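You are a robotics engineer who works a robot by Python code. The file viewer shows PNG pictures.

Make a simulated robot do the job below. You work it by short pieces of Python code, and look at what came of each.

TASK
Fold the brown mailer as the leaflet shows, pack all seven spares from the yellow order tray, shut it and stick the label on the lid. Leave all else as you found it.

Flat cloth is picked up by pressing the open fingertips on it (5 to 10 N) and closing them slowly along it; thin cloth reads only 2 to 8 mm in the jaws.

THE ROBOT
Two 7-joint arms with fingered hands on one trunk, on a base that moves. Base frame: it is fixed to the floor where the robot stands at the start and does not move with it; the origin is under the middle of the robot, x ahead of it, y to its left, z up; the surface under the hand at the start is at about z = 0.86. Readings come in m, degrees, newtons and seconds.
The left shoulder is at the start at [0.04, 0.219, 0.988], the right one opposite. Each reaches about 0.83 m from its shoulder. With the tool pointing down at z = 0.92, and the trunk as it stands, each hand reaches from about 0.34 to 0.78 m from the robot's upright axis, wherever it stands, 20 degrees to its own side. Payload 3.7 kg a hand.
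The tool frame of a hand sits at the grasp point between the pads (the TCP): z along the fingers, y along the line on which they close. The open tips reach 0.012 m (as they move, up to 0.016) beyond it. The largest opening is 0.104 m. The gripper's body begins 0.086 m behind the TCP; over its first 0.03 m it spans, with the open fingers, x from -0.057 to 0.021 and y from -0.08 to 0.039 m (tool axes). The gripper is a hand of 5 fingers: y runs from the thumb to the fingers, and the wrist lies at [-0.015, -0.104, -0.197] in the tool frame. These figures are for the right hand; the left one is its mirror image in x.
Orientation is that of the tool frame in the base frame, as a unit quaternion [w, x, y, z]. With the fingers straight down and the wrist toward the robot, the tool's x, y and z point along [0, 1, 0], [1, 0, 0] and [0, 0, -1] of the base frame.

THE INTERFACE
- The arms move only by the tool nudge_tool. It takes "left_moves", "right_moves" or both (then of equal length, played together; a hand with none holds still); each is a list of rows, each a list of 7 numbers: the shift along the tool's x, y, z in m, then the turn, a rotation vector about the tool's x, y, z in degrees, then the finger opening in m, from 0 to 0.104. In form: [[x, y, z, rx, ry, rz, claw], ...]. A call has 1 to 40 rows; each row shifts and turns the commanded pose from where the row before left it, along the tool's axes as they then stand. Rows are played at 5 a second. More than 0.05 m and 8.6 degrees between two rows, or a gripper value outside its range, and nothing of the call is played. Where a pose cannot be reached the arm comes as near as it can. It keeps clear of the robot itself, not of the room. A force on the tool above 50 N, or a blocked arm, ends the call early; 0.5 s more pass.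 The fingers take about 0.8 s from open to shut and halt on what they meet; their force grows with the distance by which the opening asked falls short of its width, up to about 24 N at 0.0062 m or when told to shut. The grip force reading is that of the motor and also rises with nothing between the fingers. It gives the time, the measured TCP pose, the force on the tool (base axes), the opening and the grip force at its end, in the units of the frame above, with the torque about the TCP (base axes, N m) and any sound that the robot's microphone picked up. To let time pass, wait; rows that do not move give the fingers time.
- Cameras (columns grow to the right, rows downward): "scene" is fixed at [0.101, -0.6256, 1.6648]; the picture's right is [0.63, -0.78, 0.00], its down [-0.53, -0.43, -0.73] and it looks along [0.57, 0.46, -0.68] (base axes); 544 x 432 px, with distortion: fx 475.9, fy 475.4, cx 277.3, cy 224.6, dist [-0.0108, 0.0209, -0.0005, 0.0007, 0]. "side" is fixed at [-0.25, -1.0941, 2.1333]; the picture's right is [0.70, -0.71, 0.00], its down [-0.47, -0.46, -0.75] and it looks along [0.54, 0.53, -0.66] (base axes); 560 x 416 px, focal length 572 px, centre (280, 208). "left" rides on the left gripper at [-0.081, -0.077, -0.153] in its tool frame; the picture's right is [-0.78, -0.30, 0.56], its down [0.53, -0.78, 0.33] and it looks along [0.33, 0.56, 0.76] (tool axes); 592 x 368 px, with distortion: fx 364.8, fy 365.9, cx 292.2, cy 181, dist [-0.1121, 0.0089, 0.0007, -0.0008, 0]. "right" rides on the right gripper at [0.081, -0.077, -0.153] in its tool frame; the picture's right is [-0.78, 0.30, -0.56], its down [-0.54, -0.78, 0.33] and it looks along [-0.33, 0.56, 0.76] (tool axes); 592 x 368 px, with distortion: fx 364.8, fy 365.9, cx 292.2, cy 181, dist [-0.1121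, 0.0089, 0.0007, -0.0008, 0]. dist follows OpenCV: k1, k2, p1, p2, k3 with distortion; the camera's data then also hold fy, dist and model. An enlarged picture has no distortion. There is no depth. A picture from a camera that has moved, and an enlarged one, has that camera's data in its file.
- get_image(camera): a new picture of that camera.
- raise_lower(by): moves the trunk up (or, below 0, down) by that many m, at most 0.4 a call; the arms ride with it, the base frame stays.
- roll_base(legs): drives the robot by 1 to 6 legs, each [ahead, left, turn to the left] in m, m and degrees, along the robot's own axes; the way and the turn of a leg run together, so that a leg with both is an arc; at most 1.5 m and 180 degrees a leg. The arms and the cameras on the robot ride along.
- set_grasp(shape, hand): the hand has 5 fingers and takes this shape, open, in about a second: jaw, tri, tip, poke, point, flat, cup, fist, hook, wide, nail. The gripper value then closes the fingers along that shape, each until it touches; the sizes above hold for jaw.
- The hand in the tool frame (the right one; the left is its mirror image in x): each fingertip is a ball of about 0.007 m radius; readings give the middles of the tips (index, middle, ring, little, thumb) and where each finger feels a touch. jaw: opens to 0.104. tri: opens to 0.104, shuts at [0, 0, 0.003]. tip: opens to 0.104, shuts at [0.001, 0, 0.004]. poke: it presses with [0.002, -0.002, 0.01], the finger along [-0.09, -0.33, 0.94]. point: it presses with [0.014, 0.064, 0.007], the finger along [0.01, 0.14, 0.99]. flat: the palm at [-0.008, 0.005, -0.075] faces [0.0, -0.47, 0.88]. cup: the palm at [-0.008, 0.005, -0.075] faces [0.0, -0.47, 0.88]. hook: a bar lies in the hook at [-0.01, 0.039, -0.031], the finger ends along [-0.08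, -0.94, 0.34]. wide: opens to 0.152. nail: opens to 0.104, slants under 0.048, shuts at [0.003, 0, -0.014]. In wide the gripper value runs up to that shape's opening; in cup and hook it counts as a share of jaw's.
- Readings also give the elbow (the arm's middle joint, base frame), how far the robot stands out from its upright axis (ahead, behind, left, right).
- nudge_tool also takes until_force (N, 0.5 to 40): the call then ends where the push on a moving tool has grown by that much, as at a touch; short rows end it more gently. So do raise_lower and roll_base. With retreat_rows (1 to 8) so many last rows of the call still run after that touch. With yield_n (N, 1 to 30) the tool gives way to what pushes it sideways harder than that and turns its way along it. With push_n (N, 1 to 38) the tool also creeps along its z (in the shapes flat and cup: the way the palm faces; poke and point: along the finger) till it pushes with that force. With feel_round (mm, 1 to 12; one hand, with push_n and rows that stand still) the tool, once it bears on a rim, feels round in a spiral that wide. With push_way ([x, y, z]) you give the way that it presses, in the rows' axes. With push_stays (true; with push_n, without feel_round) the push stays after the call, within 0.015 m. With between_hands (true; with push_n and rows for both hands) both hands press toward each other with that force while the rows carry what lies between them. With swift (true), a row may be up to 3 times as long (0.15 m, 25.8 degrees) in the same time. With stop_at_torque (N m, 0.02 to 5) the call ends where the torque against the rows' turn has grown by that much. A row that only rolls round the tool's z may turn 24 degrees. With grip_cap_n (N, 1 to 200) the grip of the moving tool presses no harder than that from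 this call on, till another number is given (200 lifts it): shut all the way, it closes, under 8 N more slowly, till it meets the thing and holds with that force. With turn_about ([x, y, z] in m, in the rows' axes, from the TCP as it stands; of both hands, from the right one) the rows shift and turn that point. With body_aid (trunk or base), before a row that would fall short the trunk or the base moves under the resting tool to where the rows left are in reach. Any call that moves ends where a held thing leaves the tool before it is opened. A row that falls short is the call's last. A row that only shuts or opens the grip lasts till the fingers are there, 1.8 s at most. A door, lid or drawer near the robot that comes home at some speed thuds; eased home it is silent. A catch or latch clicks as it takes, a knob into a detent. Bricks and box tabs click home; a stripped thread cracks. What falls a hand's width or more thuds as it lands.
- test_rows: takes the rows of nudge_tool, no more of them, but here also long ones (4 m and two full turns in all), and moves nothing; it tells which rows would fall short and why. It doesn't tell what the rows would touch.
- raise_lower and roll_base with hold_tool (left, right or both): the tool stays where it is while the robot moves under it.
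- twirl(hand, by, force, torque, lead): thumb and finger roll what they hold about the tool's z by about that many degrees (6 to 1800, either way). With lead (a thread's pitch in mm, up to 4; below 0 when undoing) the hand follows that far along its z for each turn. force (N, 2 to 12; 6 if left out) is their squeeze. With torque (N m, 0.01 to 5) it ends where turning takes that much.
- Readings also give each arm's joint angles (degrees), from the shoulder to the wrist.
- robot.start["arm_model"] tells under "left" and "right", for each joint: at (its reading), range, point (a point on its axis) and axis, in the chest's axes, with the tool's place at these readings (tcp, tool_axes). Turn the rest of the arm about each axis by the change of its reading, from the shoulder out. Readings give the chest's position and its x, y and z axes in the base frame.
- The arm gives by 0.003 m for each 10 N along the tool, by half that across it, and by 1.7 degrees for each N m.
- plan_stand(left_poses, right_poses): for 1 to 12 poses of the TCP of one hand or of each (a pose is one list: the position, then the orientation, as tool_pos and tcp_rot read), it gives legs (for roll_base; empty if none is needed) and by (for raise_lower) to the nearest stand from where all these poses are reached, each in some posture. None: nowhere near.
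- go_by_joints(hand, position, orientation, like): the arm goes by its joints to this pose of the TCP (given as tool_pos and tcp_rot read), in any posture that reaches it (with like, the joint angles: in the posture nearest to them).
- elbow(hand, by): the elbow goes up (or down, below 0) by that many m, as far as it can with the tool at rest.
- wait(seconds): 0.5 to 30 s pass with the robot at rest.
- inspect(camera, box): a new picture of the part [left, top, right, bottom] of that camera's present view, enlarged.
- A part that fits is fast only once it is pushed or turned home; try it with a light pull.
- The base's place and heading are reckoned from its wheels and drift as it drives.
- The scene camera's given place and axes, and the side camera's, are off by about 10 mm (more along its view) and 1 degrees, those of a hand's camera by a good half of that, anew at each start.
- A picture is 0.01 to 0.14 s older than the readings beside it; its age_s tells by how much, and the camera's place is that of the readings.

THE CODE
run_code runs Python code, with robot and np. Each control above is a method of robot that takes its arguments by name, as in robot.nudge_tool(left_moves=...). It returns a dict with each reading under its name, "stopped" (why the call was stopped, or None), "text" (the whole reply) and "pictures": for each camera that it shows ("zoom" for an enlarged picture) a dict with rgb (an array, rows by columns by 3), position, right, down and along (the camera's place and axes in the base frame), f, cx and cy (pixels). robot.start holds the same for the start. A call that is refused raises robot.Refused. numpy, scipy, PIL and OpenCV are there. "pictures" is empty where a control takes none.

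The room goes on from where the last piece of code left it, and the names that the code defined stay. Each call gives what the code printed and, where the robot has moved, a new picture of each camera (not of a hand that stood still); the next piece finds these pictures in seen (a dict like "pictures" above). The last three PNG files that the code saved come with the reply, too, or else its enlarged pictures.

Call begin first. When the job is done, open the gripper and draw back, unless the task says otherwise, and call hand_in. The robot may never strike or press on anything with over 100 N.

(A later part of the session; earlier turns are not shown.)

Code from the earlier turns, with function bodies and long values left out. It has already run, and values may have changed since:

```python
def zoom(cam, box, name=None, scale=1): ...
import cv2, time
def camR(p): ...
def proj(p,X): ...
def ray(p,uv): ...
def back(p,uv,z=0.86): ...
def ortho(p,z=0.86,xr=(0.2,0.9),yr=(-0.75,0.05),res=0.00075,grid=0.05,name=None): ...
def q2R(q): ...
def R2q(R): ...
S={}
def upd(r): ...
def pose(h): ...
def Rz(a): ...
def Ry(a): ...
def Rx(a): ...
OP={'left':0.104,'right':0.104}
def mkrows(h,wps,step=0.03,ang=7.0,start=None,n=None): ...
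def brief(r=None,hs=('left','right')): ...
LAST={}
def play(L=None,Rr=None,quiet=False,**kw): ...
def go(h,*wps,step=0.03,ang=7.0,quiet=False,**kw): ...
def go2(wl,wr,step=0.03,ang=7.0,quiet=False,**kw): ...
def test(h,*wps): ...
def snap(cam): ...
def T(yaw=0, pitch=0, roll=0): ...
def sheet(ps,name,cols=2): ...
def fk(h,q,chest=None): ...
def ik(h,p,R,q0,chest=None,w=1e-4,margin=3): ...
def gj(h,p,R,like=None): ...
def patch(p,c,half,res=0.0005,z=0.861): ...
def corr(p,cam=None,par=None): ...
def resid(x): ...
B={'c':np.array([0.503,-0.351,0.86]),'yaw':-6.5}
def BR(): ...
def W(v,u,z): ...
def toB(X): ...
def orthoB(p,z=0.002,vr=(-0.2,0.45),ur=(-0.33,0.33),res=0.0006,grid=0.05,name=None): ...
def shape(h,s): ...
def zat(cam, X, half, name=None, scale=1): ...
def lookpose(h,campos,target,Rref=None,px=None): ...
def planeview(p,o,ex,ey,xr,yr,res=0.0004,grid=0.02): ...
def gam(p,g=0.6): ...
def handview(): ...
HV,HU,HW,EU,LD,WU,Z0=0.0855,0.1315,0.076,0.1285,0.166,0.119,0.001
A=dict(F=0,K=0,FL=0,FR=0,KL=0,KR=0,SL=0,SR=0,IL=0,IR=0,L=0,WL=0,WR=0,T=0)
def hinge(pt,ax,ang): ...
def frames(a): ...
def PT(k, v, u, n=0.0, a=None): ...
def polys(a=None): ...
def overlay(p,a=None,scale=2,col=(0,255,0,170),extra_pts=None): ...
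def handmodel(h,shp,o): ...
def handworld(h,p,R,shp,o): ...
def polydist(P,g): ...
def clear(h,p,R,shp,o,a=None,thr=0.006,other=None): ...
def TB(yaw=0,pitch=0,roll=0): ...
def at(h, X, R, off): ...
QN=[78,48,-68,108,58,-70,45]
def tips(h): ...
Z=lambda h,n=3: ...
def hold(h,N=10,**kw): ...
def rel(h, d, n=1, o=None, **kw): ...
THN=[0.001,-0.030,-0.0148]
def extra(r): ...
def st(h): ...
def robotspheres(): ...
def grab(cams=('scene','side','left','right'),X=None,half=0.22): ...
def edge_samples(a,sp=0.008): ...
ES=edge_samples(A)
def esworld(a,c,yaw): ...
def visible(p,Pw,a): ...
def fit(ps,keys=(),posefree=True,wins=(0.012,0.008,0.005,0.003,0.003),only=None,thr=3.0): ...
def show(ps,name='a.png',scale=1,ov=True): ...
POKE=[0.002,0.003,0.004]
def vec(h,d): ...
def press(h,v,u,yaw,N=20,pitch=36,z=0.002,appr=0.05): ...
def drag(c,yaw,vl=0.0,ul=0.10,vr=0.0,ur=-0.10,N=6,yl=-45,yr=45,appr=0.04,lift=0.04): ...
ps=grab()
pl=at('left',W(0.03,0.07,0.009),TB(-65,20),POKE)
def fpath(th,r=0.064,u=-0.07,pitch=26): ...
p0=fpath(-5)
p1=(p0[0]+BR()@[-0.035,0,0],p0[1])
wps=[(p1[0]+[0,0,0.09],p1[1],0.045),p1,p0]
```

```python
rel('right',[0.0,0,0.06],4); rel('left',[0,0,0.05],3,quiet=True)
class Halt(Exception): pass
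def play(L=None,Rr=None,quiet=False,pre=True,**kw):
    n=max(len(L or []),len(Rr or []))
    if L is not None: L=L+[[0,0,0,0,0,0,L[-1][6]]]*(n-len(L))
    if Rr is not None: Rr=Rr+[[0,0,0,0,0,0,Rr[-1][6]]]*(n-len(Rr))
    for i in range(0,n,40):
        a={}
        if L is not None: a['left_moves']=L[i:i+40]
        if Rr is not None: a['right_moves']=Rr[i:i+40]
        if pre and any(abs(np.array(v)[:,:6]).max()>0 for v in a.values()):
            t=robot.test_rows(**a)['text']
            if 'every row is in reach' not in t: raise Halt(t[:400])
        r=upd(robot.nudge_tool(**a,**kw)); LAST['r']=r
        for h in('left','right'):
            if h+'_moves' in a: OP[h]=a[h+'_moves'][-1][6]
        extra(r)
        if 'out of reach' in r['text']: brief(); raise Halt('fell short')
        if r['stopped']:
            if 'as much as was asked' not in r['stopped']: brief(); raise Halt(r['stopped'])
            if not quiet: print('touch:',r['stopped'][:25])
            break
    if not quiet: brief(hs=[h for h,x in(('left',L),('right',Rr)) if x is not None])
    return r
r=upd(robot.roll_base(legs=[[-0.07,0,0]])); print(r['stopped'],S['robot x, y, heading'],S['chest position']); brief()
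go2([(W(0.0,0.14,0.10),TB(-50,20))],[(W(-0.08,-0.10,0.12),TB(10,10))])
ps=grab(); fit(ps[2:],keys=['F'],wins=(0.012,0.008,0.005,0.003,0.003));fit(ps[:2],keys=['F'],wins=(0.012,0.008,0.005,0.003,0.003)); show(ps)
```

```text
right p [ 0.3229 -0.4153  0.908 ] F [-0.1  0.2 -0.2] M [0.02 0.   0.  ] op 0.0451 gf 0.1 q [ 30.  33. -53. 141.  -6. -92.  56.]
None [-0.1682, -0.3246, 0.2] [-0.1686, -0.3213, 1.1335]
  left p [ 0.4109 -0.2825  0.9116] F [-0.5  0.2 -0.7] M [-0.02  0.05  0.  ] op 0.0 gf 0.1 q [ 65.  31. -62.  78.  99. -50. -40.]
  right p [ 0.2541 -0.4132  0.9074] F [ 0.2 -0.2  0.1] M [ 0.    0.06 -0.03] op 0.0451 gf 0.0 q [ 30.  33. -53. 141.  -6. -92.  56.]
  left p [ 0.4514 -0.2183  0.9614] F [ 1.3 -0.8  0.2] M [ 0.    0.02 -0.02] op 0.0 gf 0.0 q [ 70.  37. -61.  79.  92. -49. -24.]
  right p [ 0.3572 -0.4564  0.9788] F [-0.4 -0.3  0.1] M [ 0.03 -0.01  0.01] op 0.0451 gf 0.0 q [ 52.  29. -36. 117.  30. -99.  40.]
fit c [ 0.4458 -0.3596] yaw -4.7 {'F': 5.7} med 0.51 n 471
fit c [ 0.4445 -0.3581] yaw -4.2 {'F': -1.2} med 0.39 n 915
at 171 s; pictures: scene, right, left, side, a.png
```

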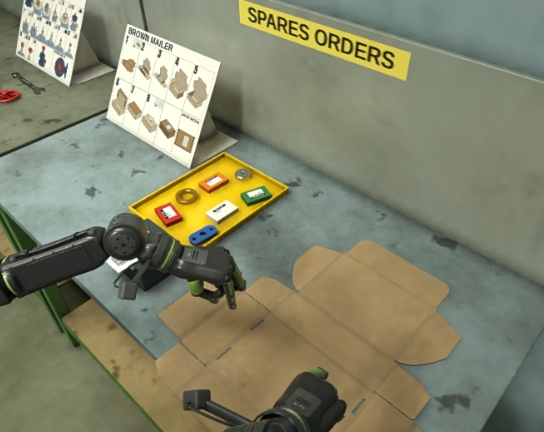

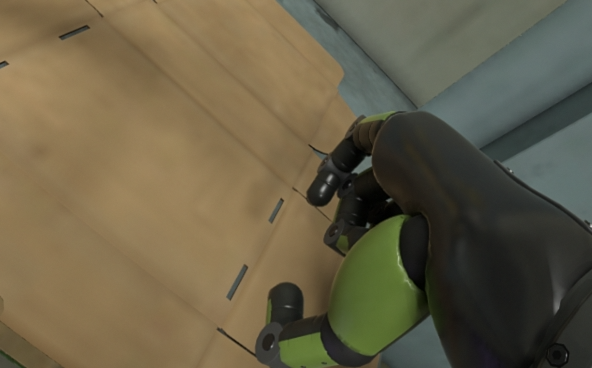

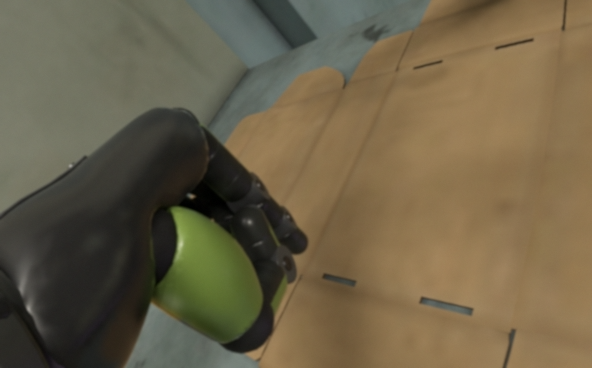

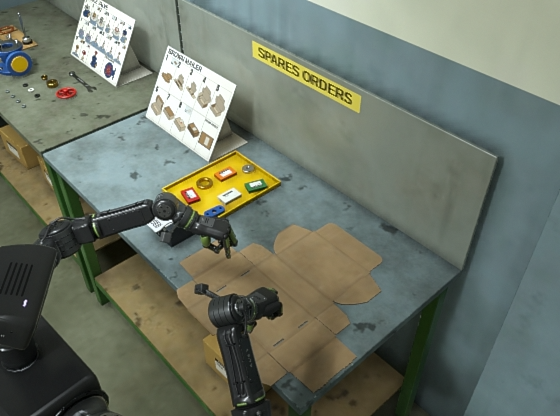

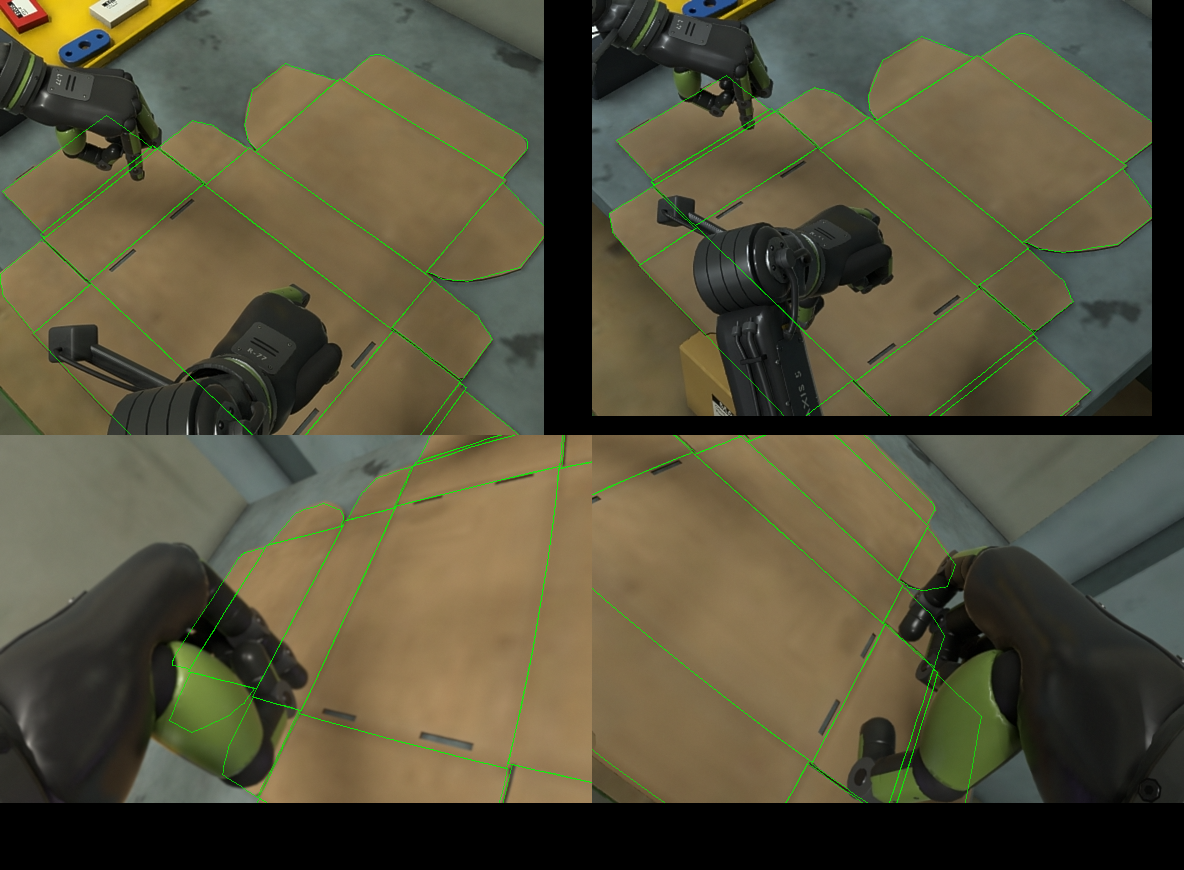

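```python
A['F']=0; B['c']=np.array([0.445,-0.359,0.86]); B['yaw']=-4.4
press('left',0.03,0.07,-60,15,pitch=20,appr=0.03)
p0=fpath(-5); p1=(p0[0]+BR()@[-0.035,0,0],p0[1])
wps=[(p1[0]+[0,0,0.07],p1[1],0.045),p1,p0]
go('right',*wps[:2]); go('right',p0,step=0.01); st('right')
z=zat('right',tips('right')[4],0.05,'a.png',1.5)
```

```text
left idx [0.0331 0.0686 0.0085] th [0.0206 0.0821 0.0496] F [-2.6  0.6 15.2] op 0.0 [[-0.0054, 0.0044, 0.0113], None, None, None, None]
  right p [ 0.2923 -0.4123  0.8462] F [0.9 0.4 1.3] M [-0.02 -0.01  0.02] op 0.0445 gf 0.0 q [ 24.  33. -53. 128. -12. -76.  58.]
  right p [ 0.3224 -0.4146  0.8472] F [0.4 0.1 0.5] M [ 0.02 -0.01  0.02] op 0.0455 gf 0.0 q [ 27.  32. -52. 122.  -8. -73.  57.]
  right idx [-0.099  -0.0607  0.0124] th [-0.1523 -0.0696 -0.0129] F [0.4 0.1 0.5] op 0.0455
at 179 s; pictures: scene, right, left, side, a.png
```

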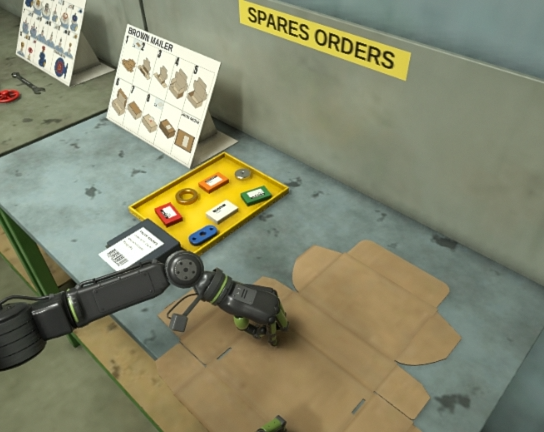

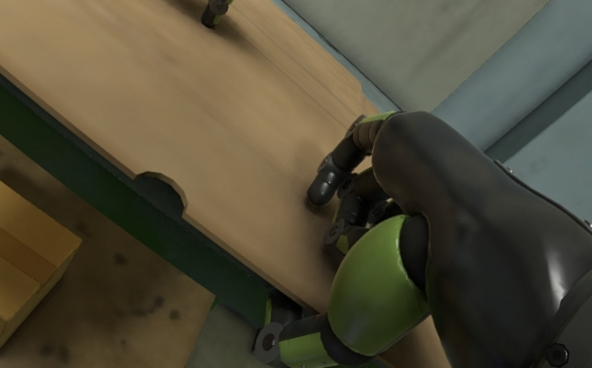

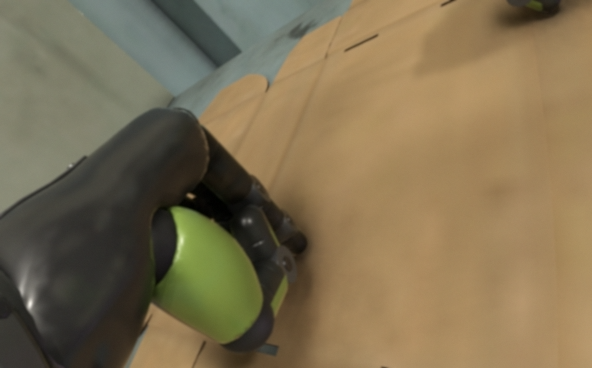

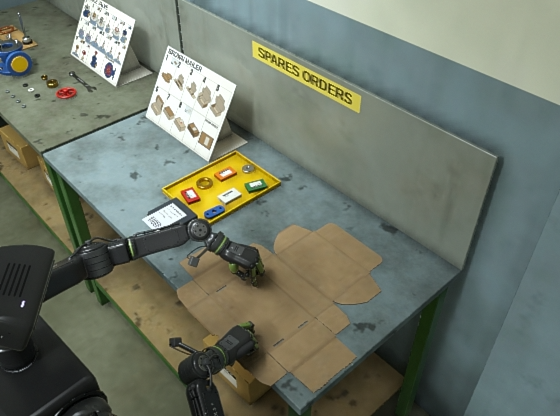

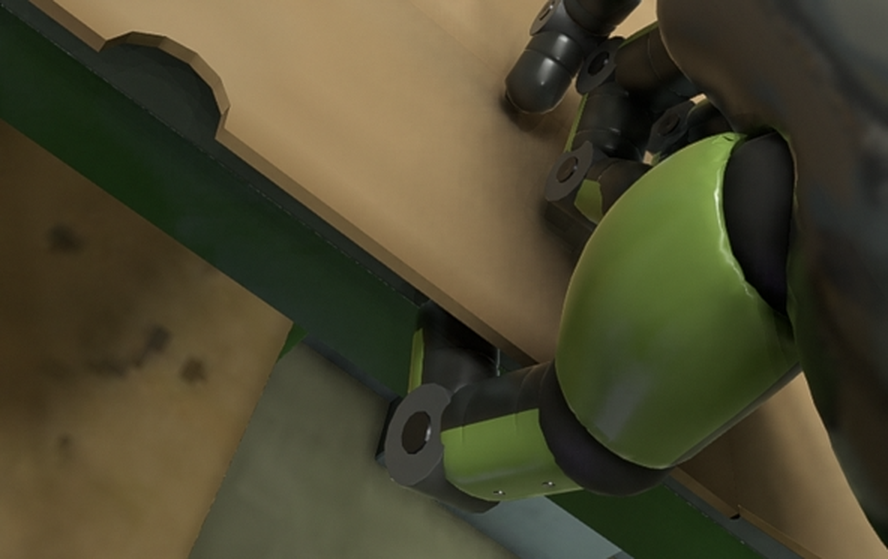

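```python
def arc(h,fn,a0,a1,da=5,every=15,log=True,**kw):
    angs=list(np.arange(a0,a1,da*np.sign(a1-a0))[1:])+[a1]; k=max(1,every//da); start=None
    for i in range(0,len(angs),k):
        w=[fn(t) for t in angs[i:i+k]]
        rows=mkrows(h,w,start=start); start=w[-1][:2]
        if log: rows+= [[0,0,0,0,0,0,rows[-1][6]]]*2
        play(rows if h=='left' else None,rows if h=='right' else None,quiet=True,**kw)
        if log: print('%4.0f'%angs[min(i+k,len(angs))-1],end=''); st(h)
        if LAST['r']['stopped']: print('touch'); break
        if np.linalg.norm(S[h+'_contact_force'])>25: raise Halt('force')
arc('right',lambda t:fpath(t,r=0.062),-5,90)
A['F']=90; ps=grab(); fit(ps,keys=['F','FL','FR']); show(ps)
```

```text
10  right idx [-0.0937 -0.0631  0.0263] th [-0.1455 -0.0716  0.0004] F [ 0.9 -2.3 -1.5] op 0.0447 [None, None, None, None, [0.0014, -0.0272, -0.0201]]
  25  right idx [-0.0928 -0.0616  0.0436] th [-0.144  -0.0702  0.0177] F [-1.4 -2.7 -3.4] op 0.0448 [None, None, None, None, [0.0014, -0.0252, -0.0197]]
  40  right idx [-0.0866 -0.0604  0.0576] th [-0.139  -0.0697  0.0316] F [-2.3 -2.4 -4.4] op 0.0456 [None, None, None, None, [0.0006, -0.0257, -0.0182]]
  55  right idx [-0.0768 -0.0641  0.0705] th [-0.1291 -0.0735  0.0445] F [-3.6 -4.  -4.2] op 0.0456 [None, None, None, None, [0.0019, -0.0263, -0.0176]]
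  70  right idx [-0.0626 -0.0618  0.0806] th [-0.1145 -0.0705  0.0551] F [-5.3 -3.1 -4. ] op 0.0449 [None, None, None, None, [0.001, -0.0249, -0.0169]]
  85  right idx [-0.0473 -0.0642  0.0866] th [-0.0992 -0.0729  0.0611] F [-5.8 -2.5 -3.7] op 0.0449 [None, None, None, None, [0.0018, -0.0247, -0.0156]]
  90  right idx [-0.0414 -0.0653  0.0867] th [-0.0933 -0.0741  0.0612] F [-4.6 -4.  -3.7] op 0.0449 [None, None, None, None, [0.0014, -0.0246, -0.015]]
fit c [ 0.4599 -0.3617] yaw 0.7 {'F': 73.5, 'FL': 1.0, 'FR': -1989.0} med 0.62 n 1096
at 189 s; pictures: scene, right, left, side, a.png
```

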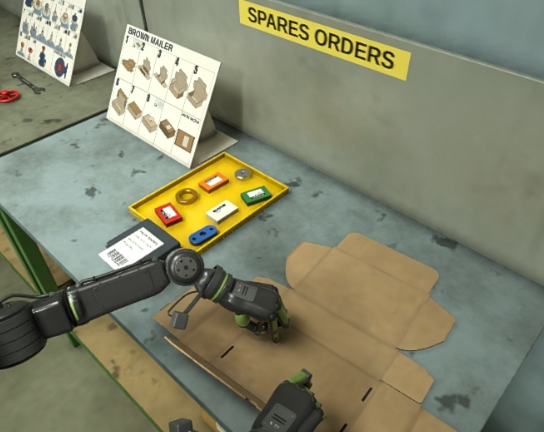

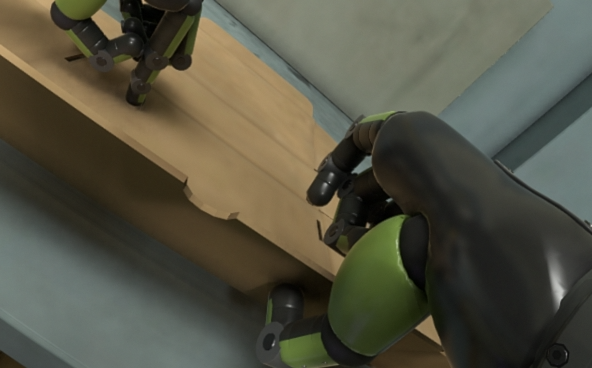

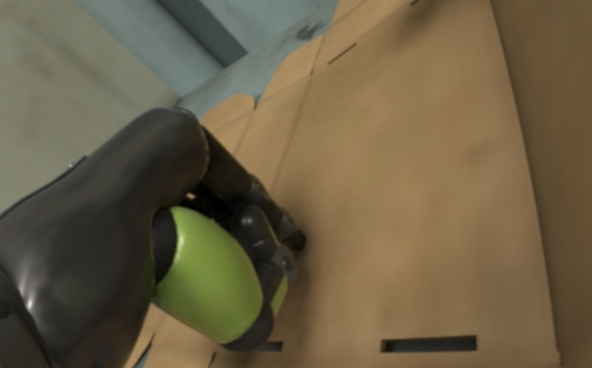

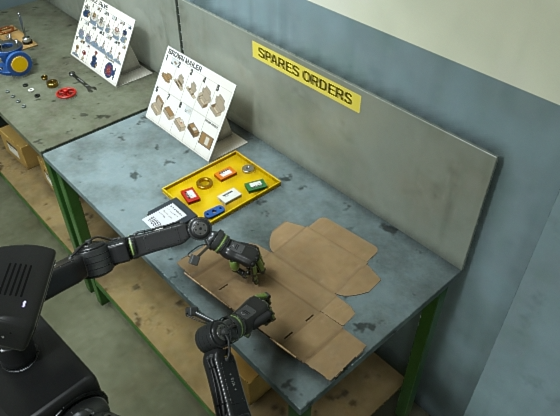

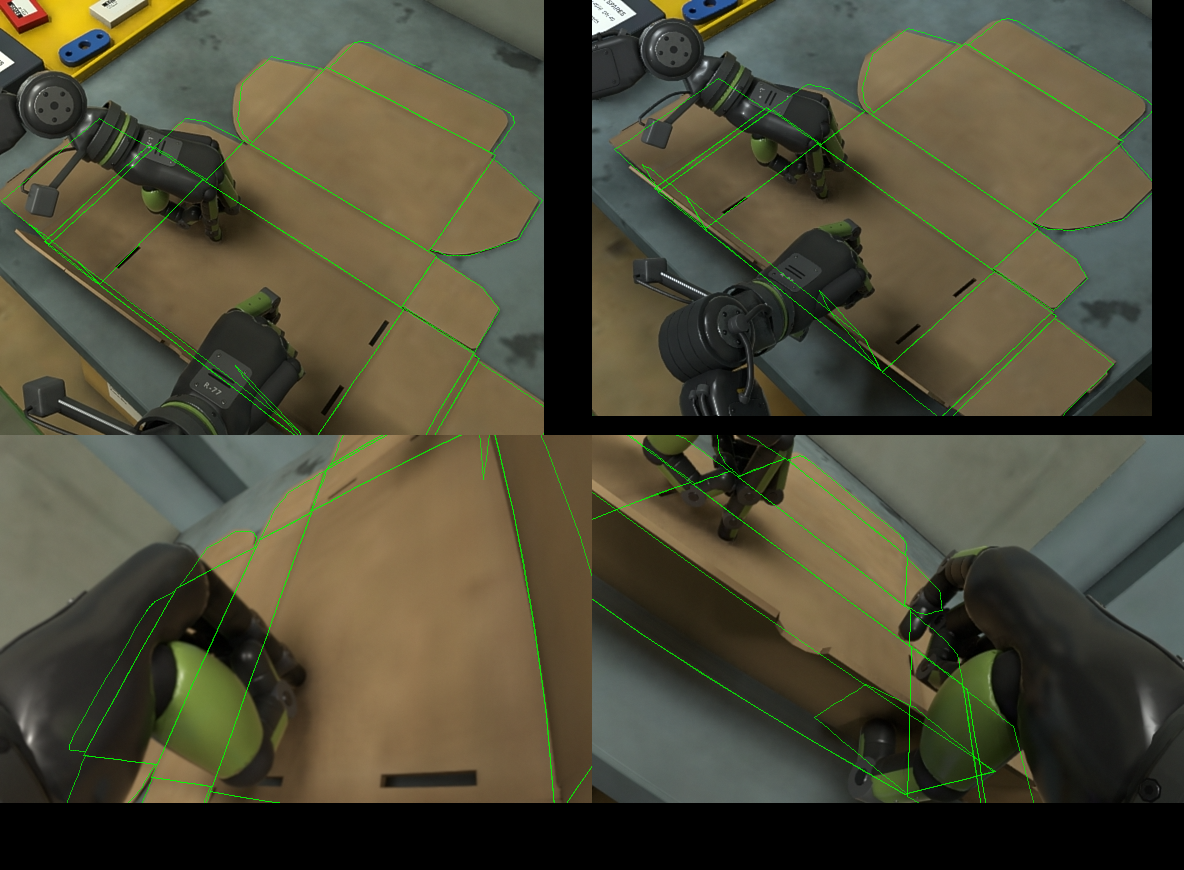

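```python
A['FR']=0;A['FL']=0
for i in range(4):
    rel('right',[-0.010,0,-0.002],2,quiet=True); st('right')
rel('right',[-0.02,0,0.0],2,quiet=True); rel('right',[0,0,0.05],2,quiet=True)
def fit2(ps,keys,**kw):
    old=dict(A); fit(ps,keys=keys,**kw)
    for k in keys:
        if abs(A[k]-old[k])>60: A[k]=old[k]; print('reset',k)
A['F']=50; ps=grab(); fit2(ps,[],wins=(0.015,0.01,0.005,0.003),only=['L','T','WL','WR','K','KR','KL','SR','IR','IL']); show(ps)
```

```text
right idx [-0.0695 -0.0557  0.0854] th [-0.1225 -0.0597  0.0597] F [-1.9 -0.5 -3.4] op 0.045 [None, None, None, None, [0.0006, -0.0249, -0.0164]]
  right idx [-0.0796 -0.0537  0.0837] th [-0.1334 -0.0578  0.0567] F [-1.8  0.5 -2.6] op 0.0459 [None, None, None, None, [0.0018, -0.0264, -0.0151]]
  right idx [-0.0903 -0.0551  0.0816] th [-0.1419 -0.0583  0.0567] F [-0.9 -0.8 -3.3] op 0.0447 [None, None, None, None, [0.0011, -0.0227, -0.0172]]
  right idx [-0.1006 -0.0552  0.08  ] th [-0.1535 -0.0591  0.0555] F [-1.4 -0.5  0.6] op 0.0455 [None, None, None, None, [-0.0012, -0.0258, -0.008]]
fit c [ 0.4561 -0.3639] yaw 1.8 {} med 0.47 n 950
at 194 s; pictures: scene, right, left, side, a.png
```

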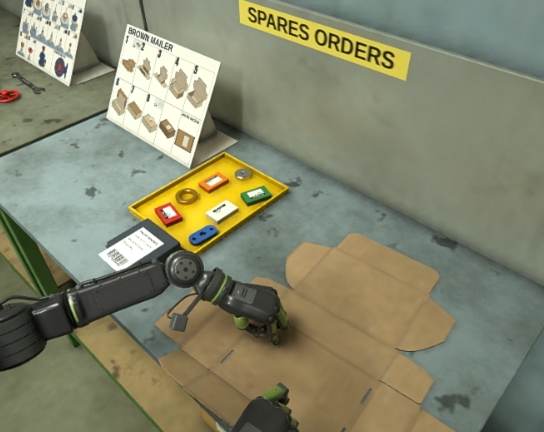

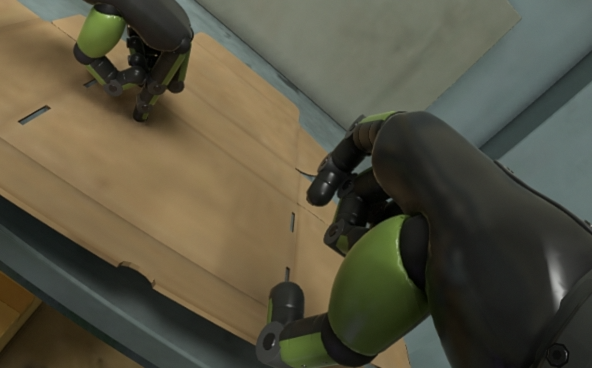

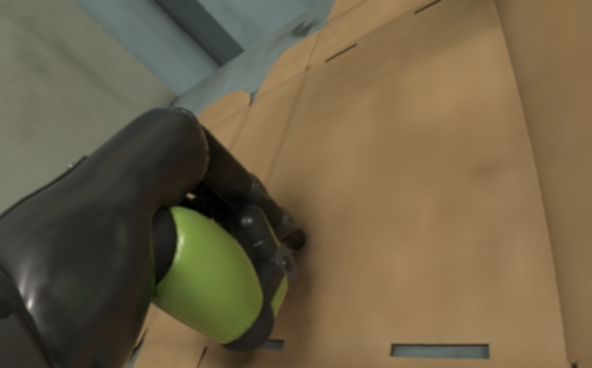

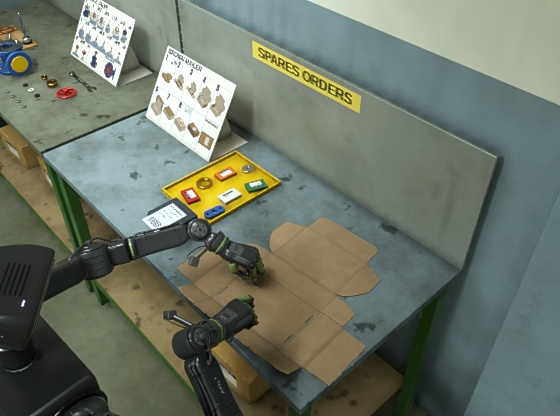

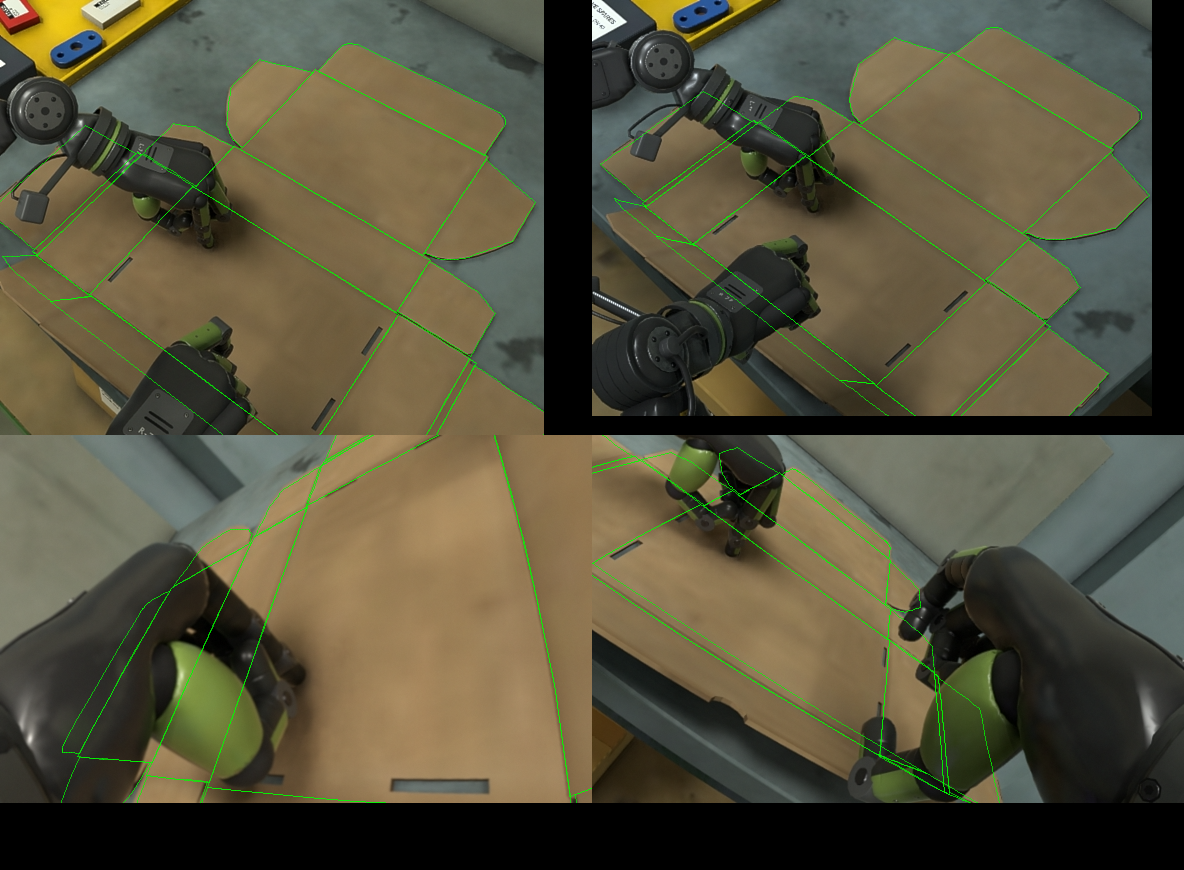

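```python
from scipy.ndimage import map_coordinates
def scan(ps,key,lo,hi,step=1.5,panels=None,apply=True):
    panels=panels or {'F':['F','FL','FR'],'K':['K','KL','KR'],'SL':['SL'],'SR':['SR'],'L':['L']}.get(key,[key])
    G=[cv2.GaussianBlur(p['rgb'].astype(np.float32),(0,0),1.0) for p in ps]; angs=np.arange(lo,hi+1e-6,step); sc=[]
    m=np.isin(ES[2],panels)
    for t in angs:
        a={**A,key:t}; Pw,Dw=esworld(a,B['c'],B['yaw']); Pw,Dw=Pw[m],Dw[m]; tot=0
        for p,g in zip(ps,G):
            uv=proj(p,Pw); H,Wd=g.shape[:2]; vis=visible(p,Pw,a)&(uv[:,0]>3)&(uv[:,0]<Wd-4)&(uv[:,1]>3)&(uv[:,1]<H-4)
            if not vis.any(): continue
            u=uv[vis]; tn=proj(p,Pw[vis]+0.002*Dw[vis])-u; tn/=np.linalg.norm(tn,axis=1)[:,None]+1e-9; nn=np.c_[-tn[:,1],tn[:,0]]
            qa,qb=u+1.5*nn,u-1.5*nn
            d=np.linalg.norm(np.stack([map_coordinates(g[...,c],[qa[:,1],qa[:,0]],order=1)-map_coordinates(g[...,c],[qb[:,1],qb[:,0]],order=1) for c in range(3)],-1),axis=1)
            tot+=(np.minimum(d,25)-6).sum()
        sc.append(tot)
    sc=np.array(sc); pk=[i for i in np.argsort(-sc) if sc[i]>=sc[max(0,i-2):i+3].max()][:3]
    print('scan',key,[(float(angs[i]),int(sc[i])) for i in pk])
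    if apply: A[key]=float(angs[pk[0]])
scan(ps,'F',0,90); fit2(ps,['F','FL','FR'],wins=(0.005,0.003,0.003))
for (v,u,yaw) in((0.015,0.03,-70),(0.03,0.02,-55)):
  pl=at('left',W(v,u,0.009),TB(yaw,20),POKE)
  for th in(30,90,120,140,155):
    pr=fpath(th,r=0.06,u=-0.04); print(th,clear('right',*pr,'nail',0.045,{'F':th}),clear('left',*pl,'poke',0,{'F':th},thr=0.015,other=('right',*pr,'nail',0.045)))
```

```text
scan F [(28.5, 1661), (64.5, 1575), (70.5, 1518)]
fit c [ 0.457  -0.3646] yaw 1.9 {'F': 28.0, 'FL': 2.0, 'FR': 2.4} med 0.47 n 1511
30 {'thumb-F': 1.1} {'index-base': 0.1, 'index-table': 2.1, 'hands index/index': 78.0}
90 {'thumb-F': 1.3} {'index-base': 0.1, 'index-table': 2.1, 'hands index/index': 48.0}
120 {'thumb-F': 1.1} {'index-base': 0.1, 'index-table': 2.1, 'hands index/index': 40.0}
140 {'thumb-F': 0.8} {'index-base': 0.1, 'thumb-F': 3.8, 'index-table': 2.1, 'hands f0/index': 39.0}
155 {'thumb-F': 0.6} {'index-base': 0.1, 'thumb-F': 0.1, 'index-table': 2.1, 'hands f0/index': 34.0}
30 {'thumb-F': 1.1} {'index-base': 0.1, 'index-table': 2.1, 'hands cam/index': 80.0}
90 {'thumb-F': 1.3} {'index-base': 0.1, 'index-table': 2.1, 'hands index/index': 47.0}
120 {'thumb-F': 1.1} {'index-base': 0.1, 'index-table': 2.1, 'hands index/index': 29.0}
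140 {'thumb-F': 0.8} {'index-base': 0.1, 'thumb-F': 4.6, 'index-table': 2.1, 'hands index/index': 25.0}
155 {'thumb-F': 0.6} {'index-base': 0.1, 'thumb-F': 0.7, 'index-table': 2.1, 'hands index/index': 24.0}
at 194 s; pictures: none, as the robot has not moved
```

```python
A['FL']=A['FR']=0
rel('left',[0,0,0.015],2,quiet=True)
press('left',0.025,0.025,-72,28,pitch=20,appr=0.005)
f=lambda t:fpath(t,r=0.061,u=-0.04)
p0=f(22); p1=(p0[0]+BR()@[-0.03,0,0],p0[1])
go('right',(p1[0]+[0,0,0.06],p1[1]),p1,quiet=True); go('right',p0,step=0.01,quiet=True)
arc('right',f,22,135,every=20)
A['F']=130; ps=grab(); fit2(ps,[],only=['L','T','WL','WR','K','KR','KL','SR','IR','IL']); scan(ps,'F',100,150); show(ps)
```

```text
left idx [0.0259 0.0272 0.0097] th [0.0158 0.0447 0.0498] F [-3.2  3.7 27.4] op 0.0 [[-0.0042, 0.0051, 0.0113], None, None, None, None]
  42  right idx [-0.084  -0.0305  0.0608] th [-0.1367 -0.0389  0.0346] F [-2.3 -0.5 -2.4] op 0.0457 [None, None, None, None, [0.0009, -0.0252, -0.0166]]
  62  right idx [-0.0694 -0.0304  0.0743] th [-0.1216 -0.0394  0.0491] F [-2.6 -1.  -3.5] op 0.0447 [None, None, None, None, [0.0002, -0.0234, -0.0142]]
  82  right idx [-0.0504 -0.0293  0.0859] th [-0.1034 -0.0378  0.0605] F [-5.  -0.6 -3.1] op 0.0454 [None, None, None, None, [-0.0019, -0.0268, -0.0066]]
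 102  right idx [-0.0299 -0.0297  0.0901] th [-0.0819 -0.0393  0.0651] F [-3.7 -0.8 -1.4] op 0.0448 [None, None, None, None, [-0.0021, -0.025, -0.0074]]
 122  right idx [-0.0083 -0.0282  0.0873] th [-0.0616 -0.0379  0.0628] F [-3.7 -0.9  1. ] op 0.0455 [None, None, None, None, [-0.0019, -0.0249, -0.0058]]
 135  right idx [ 0.0019 -0.0285  0.0793] th [-0.0499 -0.0376  0.0545] F [-4.7  0.5  1.7] op 0.0451 [None, None, None, None, [-0.0022, -0.0248, -0.0072]]
fit c [ 0.4558 -0.3644] yaw 2.0 {} med 0.45 n 772
scan F [(137.5, 2102), (100.0, 930), (127.0, 866)]
at 210 s; pictures: scene, right, left, side, a.png
```

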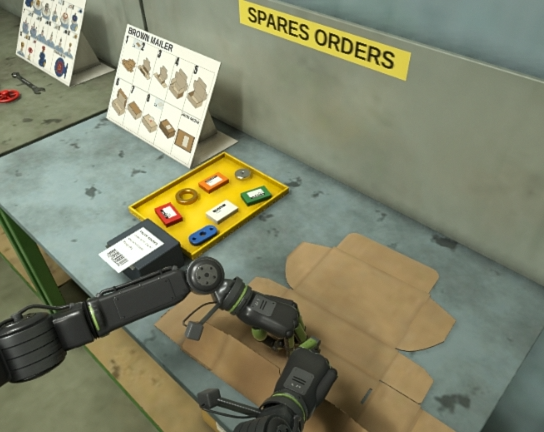

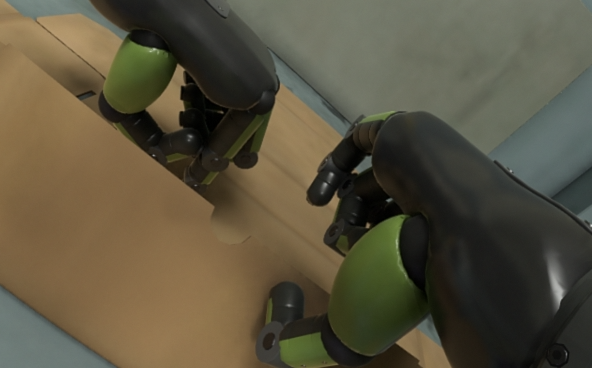

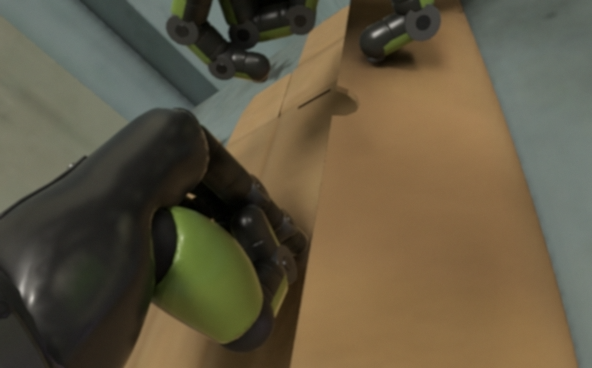

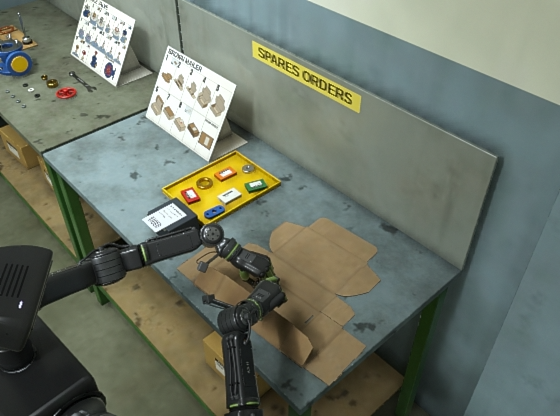

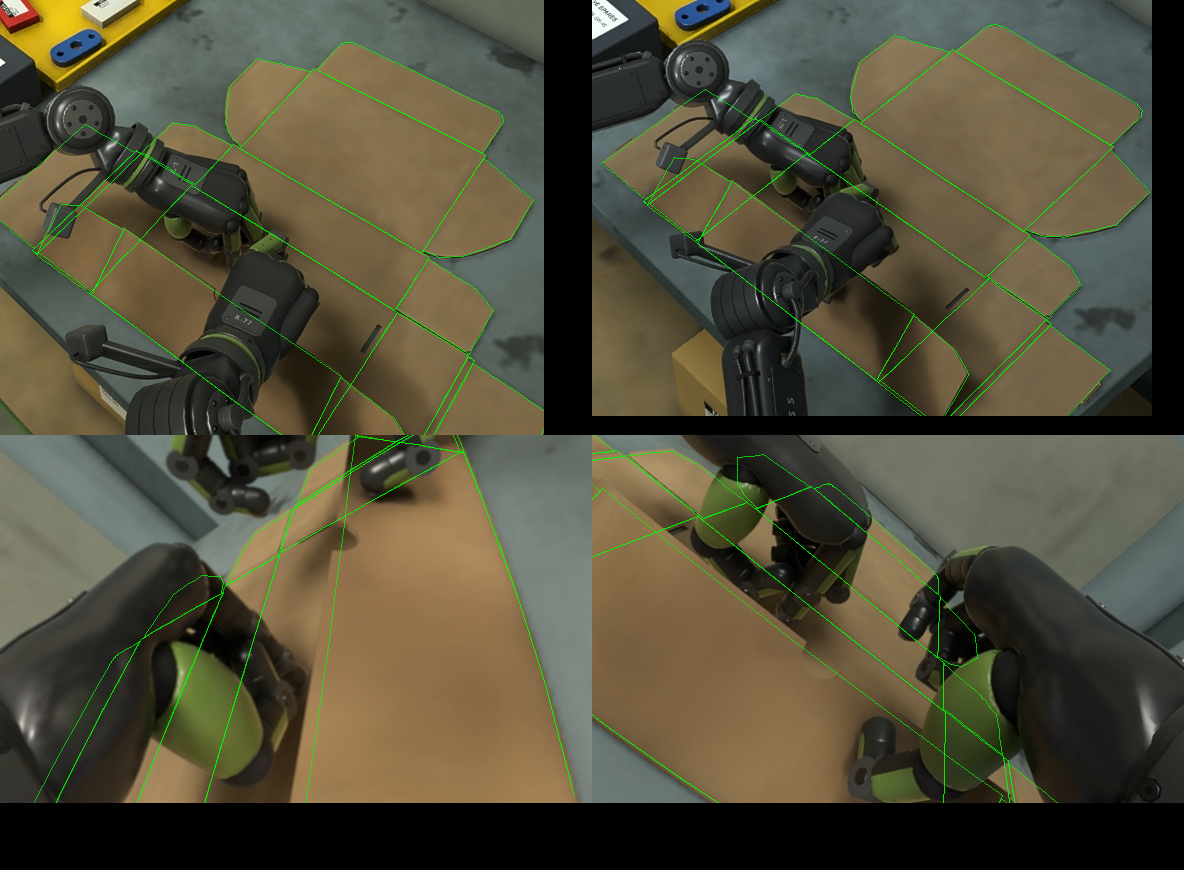

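```python
arc('right',f,135,70,every=15)
rel('right',[-0.02,-0.03,0.05],3,quiet=True)
A['F']=95; ps=grab(); scan(ps,'F',60,130,step=1); fit2(ps,['F','FL','FR'],wins=(0.005,0.003,0.003)); show(ps)
```

```text
120  right idx [-0.0083 -0.0326  0.0823] th [-0.0606 -0.0431  0.0564] F [-0.9 -1.   2.3] op 0.046 [None, None, None, None, [-0.0027, -0.0261, -0.0062]]
 105  right idx [-0.0239 -0.0311  0.0839] th [-0.076  -0.0398  0.0597] F [-1.8  0.1  0.1] op 0.0448 [None, None, None, None, [-0.002, -0.0248, -0.0064]]
  90  right idx [-0.041  -0.0328  0.0837] th [-0.0931 -0.0415  0.0595] F [ 0.4 -0.   0.3] op 0.0448 
  75  right idx [-0.0549 -0.0328  0.0804] th [-0.107  -0.0415  0.0561] F [-0.3 -0.2  0.8] op 0.0448 [None, [-0.0088, -0.0039, -0.0299], None, None, None]
  70  right idx [-0.0605 -0.0339  0.0767] th [-0.1126 -0.0426  0.0524] F [ 0.4 -0.4  1.1] op 0.0448 [None, [-0.009, -0.005, -0.0317], [-0.0255, -0.0082, -0.033], None, None]
scan F [(82.0, 3145), (62.0, 1920), (69.0, 1887)]
fit c [ 0.4557 -0.3648] yaw 2.0 {'F': 81.7, 'FL': -0.8, 'FR': -1.5} med 0.47 n 1383
at 219 s; pictures: scene, right, left, side, a.png
```

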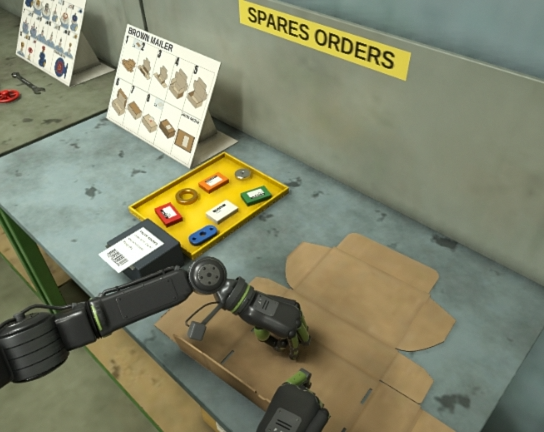

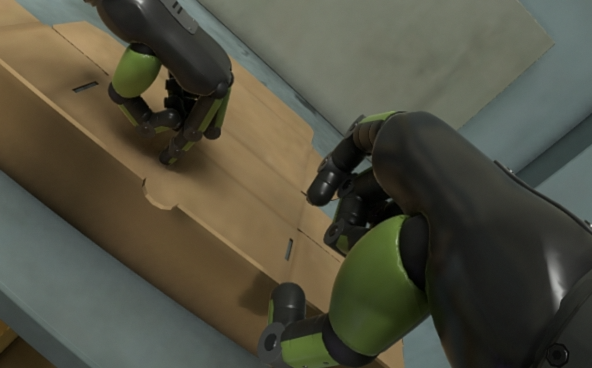

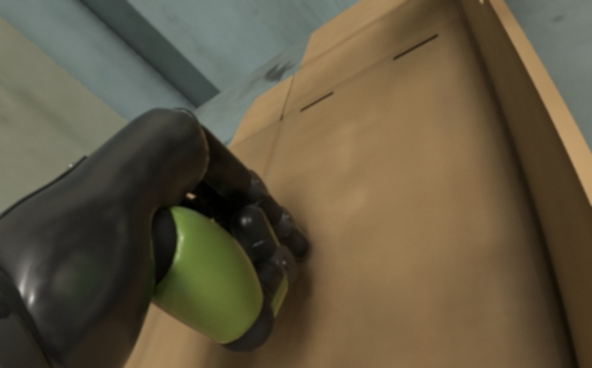

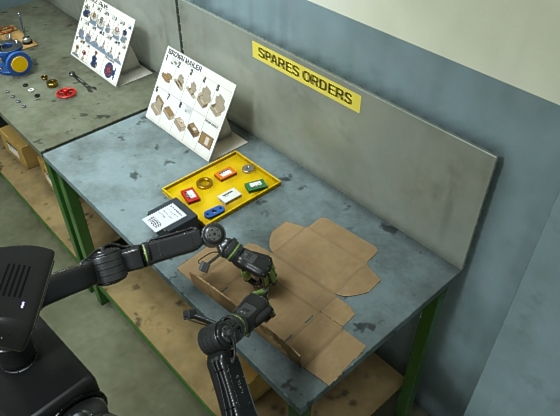

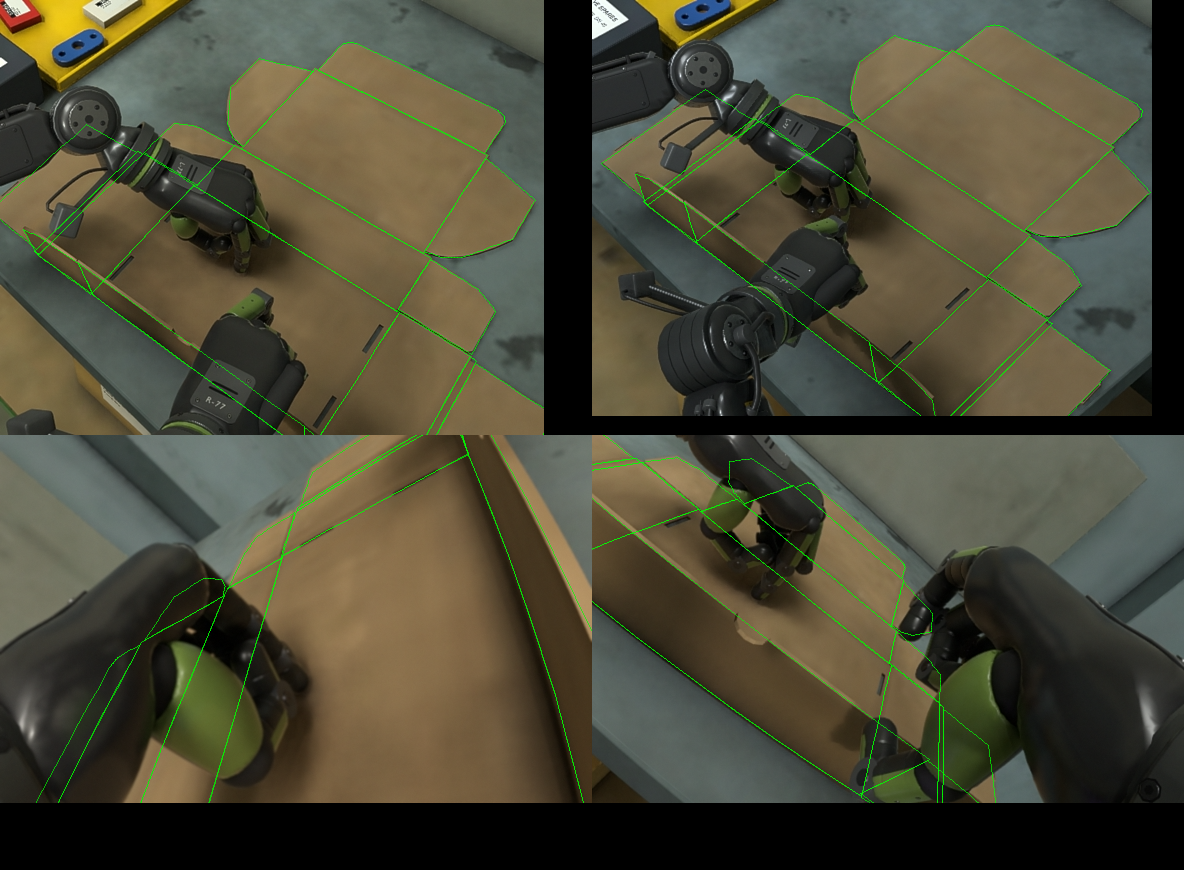

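```python
A['FL']=A['FR']=0
upd(robot.wait(seconds=10)); ps=grab(); scan(ps,'F',70,100,step=0.5)
p0=f(74); p1=(p0[0]+BR()@[-0.005,0,0.008],p0[1])
go('right',(p1[0]+[0,0,0.03],p1[1]),p1,quiet=True)
arc('right',f,80,133,every=60)
ps=grab(); scan(ps,'F',120,150,step=0.5)
arc('right',f,133,100,every=60)
rel('right',[-0.015,0,0.012],3,quiet=True); st('right'); rel('right',[-0.01,-0.02,0.04],3,quiet=True)
ps=grab(); scan(ps,'F',70,115,step=0.5)
upd(robot.wait(seconds=10)); ps=grab(); scan(ps,'F',70,115,step=0.5)
show(ps)
```

```text
scan F [(82.0, 3385), (83.5, 2916), (70.0, 1938)]
 133  right idx [ 0.0011 -0.03    0.0797] th [-0.0509 -0.0387  0.0552] F [-4.1  0.   1.9] op 0.0448 [None, None, None, None, [-0.0022, -0.0257, -0.0074]]
scan F [(137.0, 1984), (126.0, 710), (124.0, 689)]
 100  right idx [-0.0307 -0.0314  0.0839] th [-0.0833 -0.0402  0.059 ] F [-0.5 -0.3  0.6] op 0.046 [None, None, None, None, [-0.0015, -0.026, -0.0063]]
  right idx [-0.0455 -0.0316  0.0969] th [-0.0975 -0.0407  0.072 ] F [-0.  -0.2  0.5] op 0.0443 
scan F [(98.0, 2355), (100.0, 2259), (70.0, 1816)]
scan F [(97.5, 2381), (100.0, 2332), (70.0, 1829)]
at 246 s; pictures: scene, right, side, a.png
```

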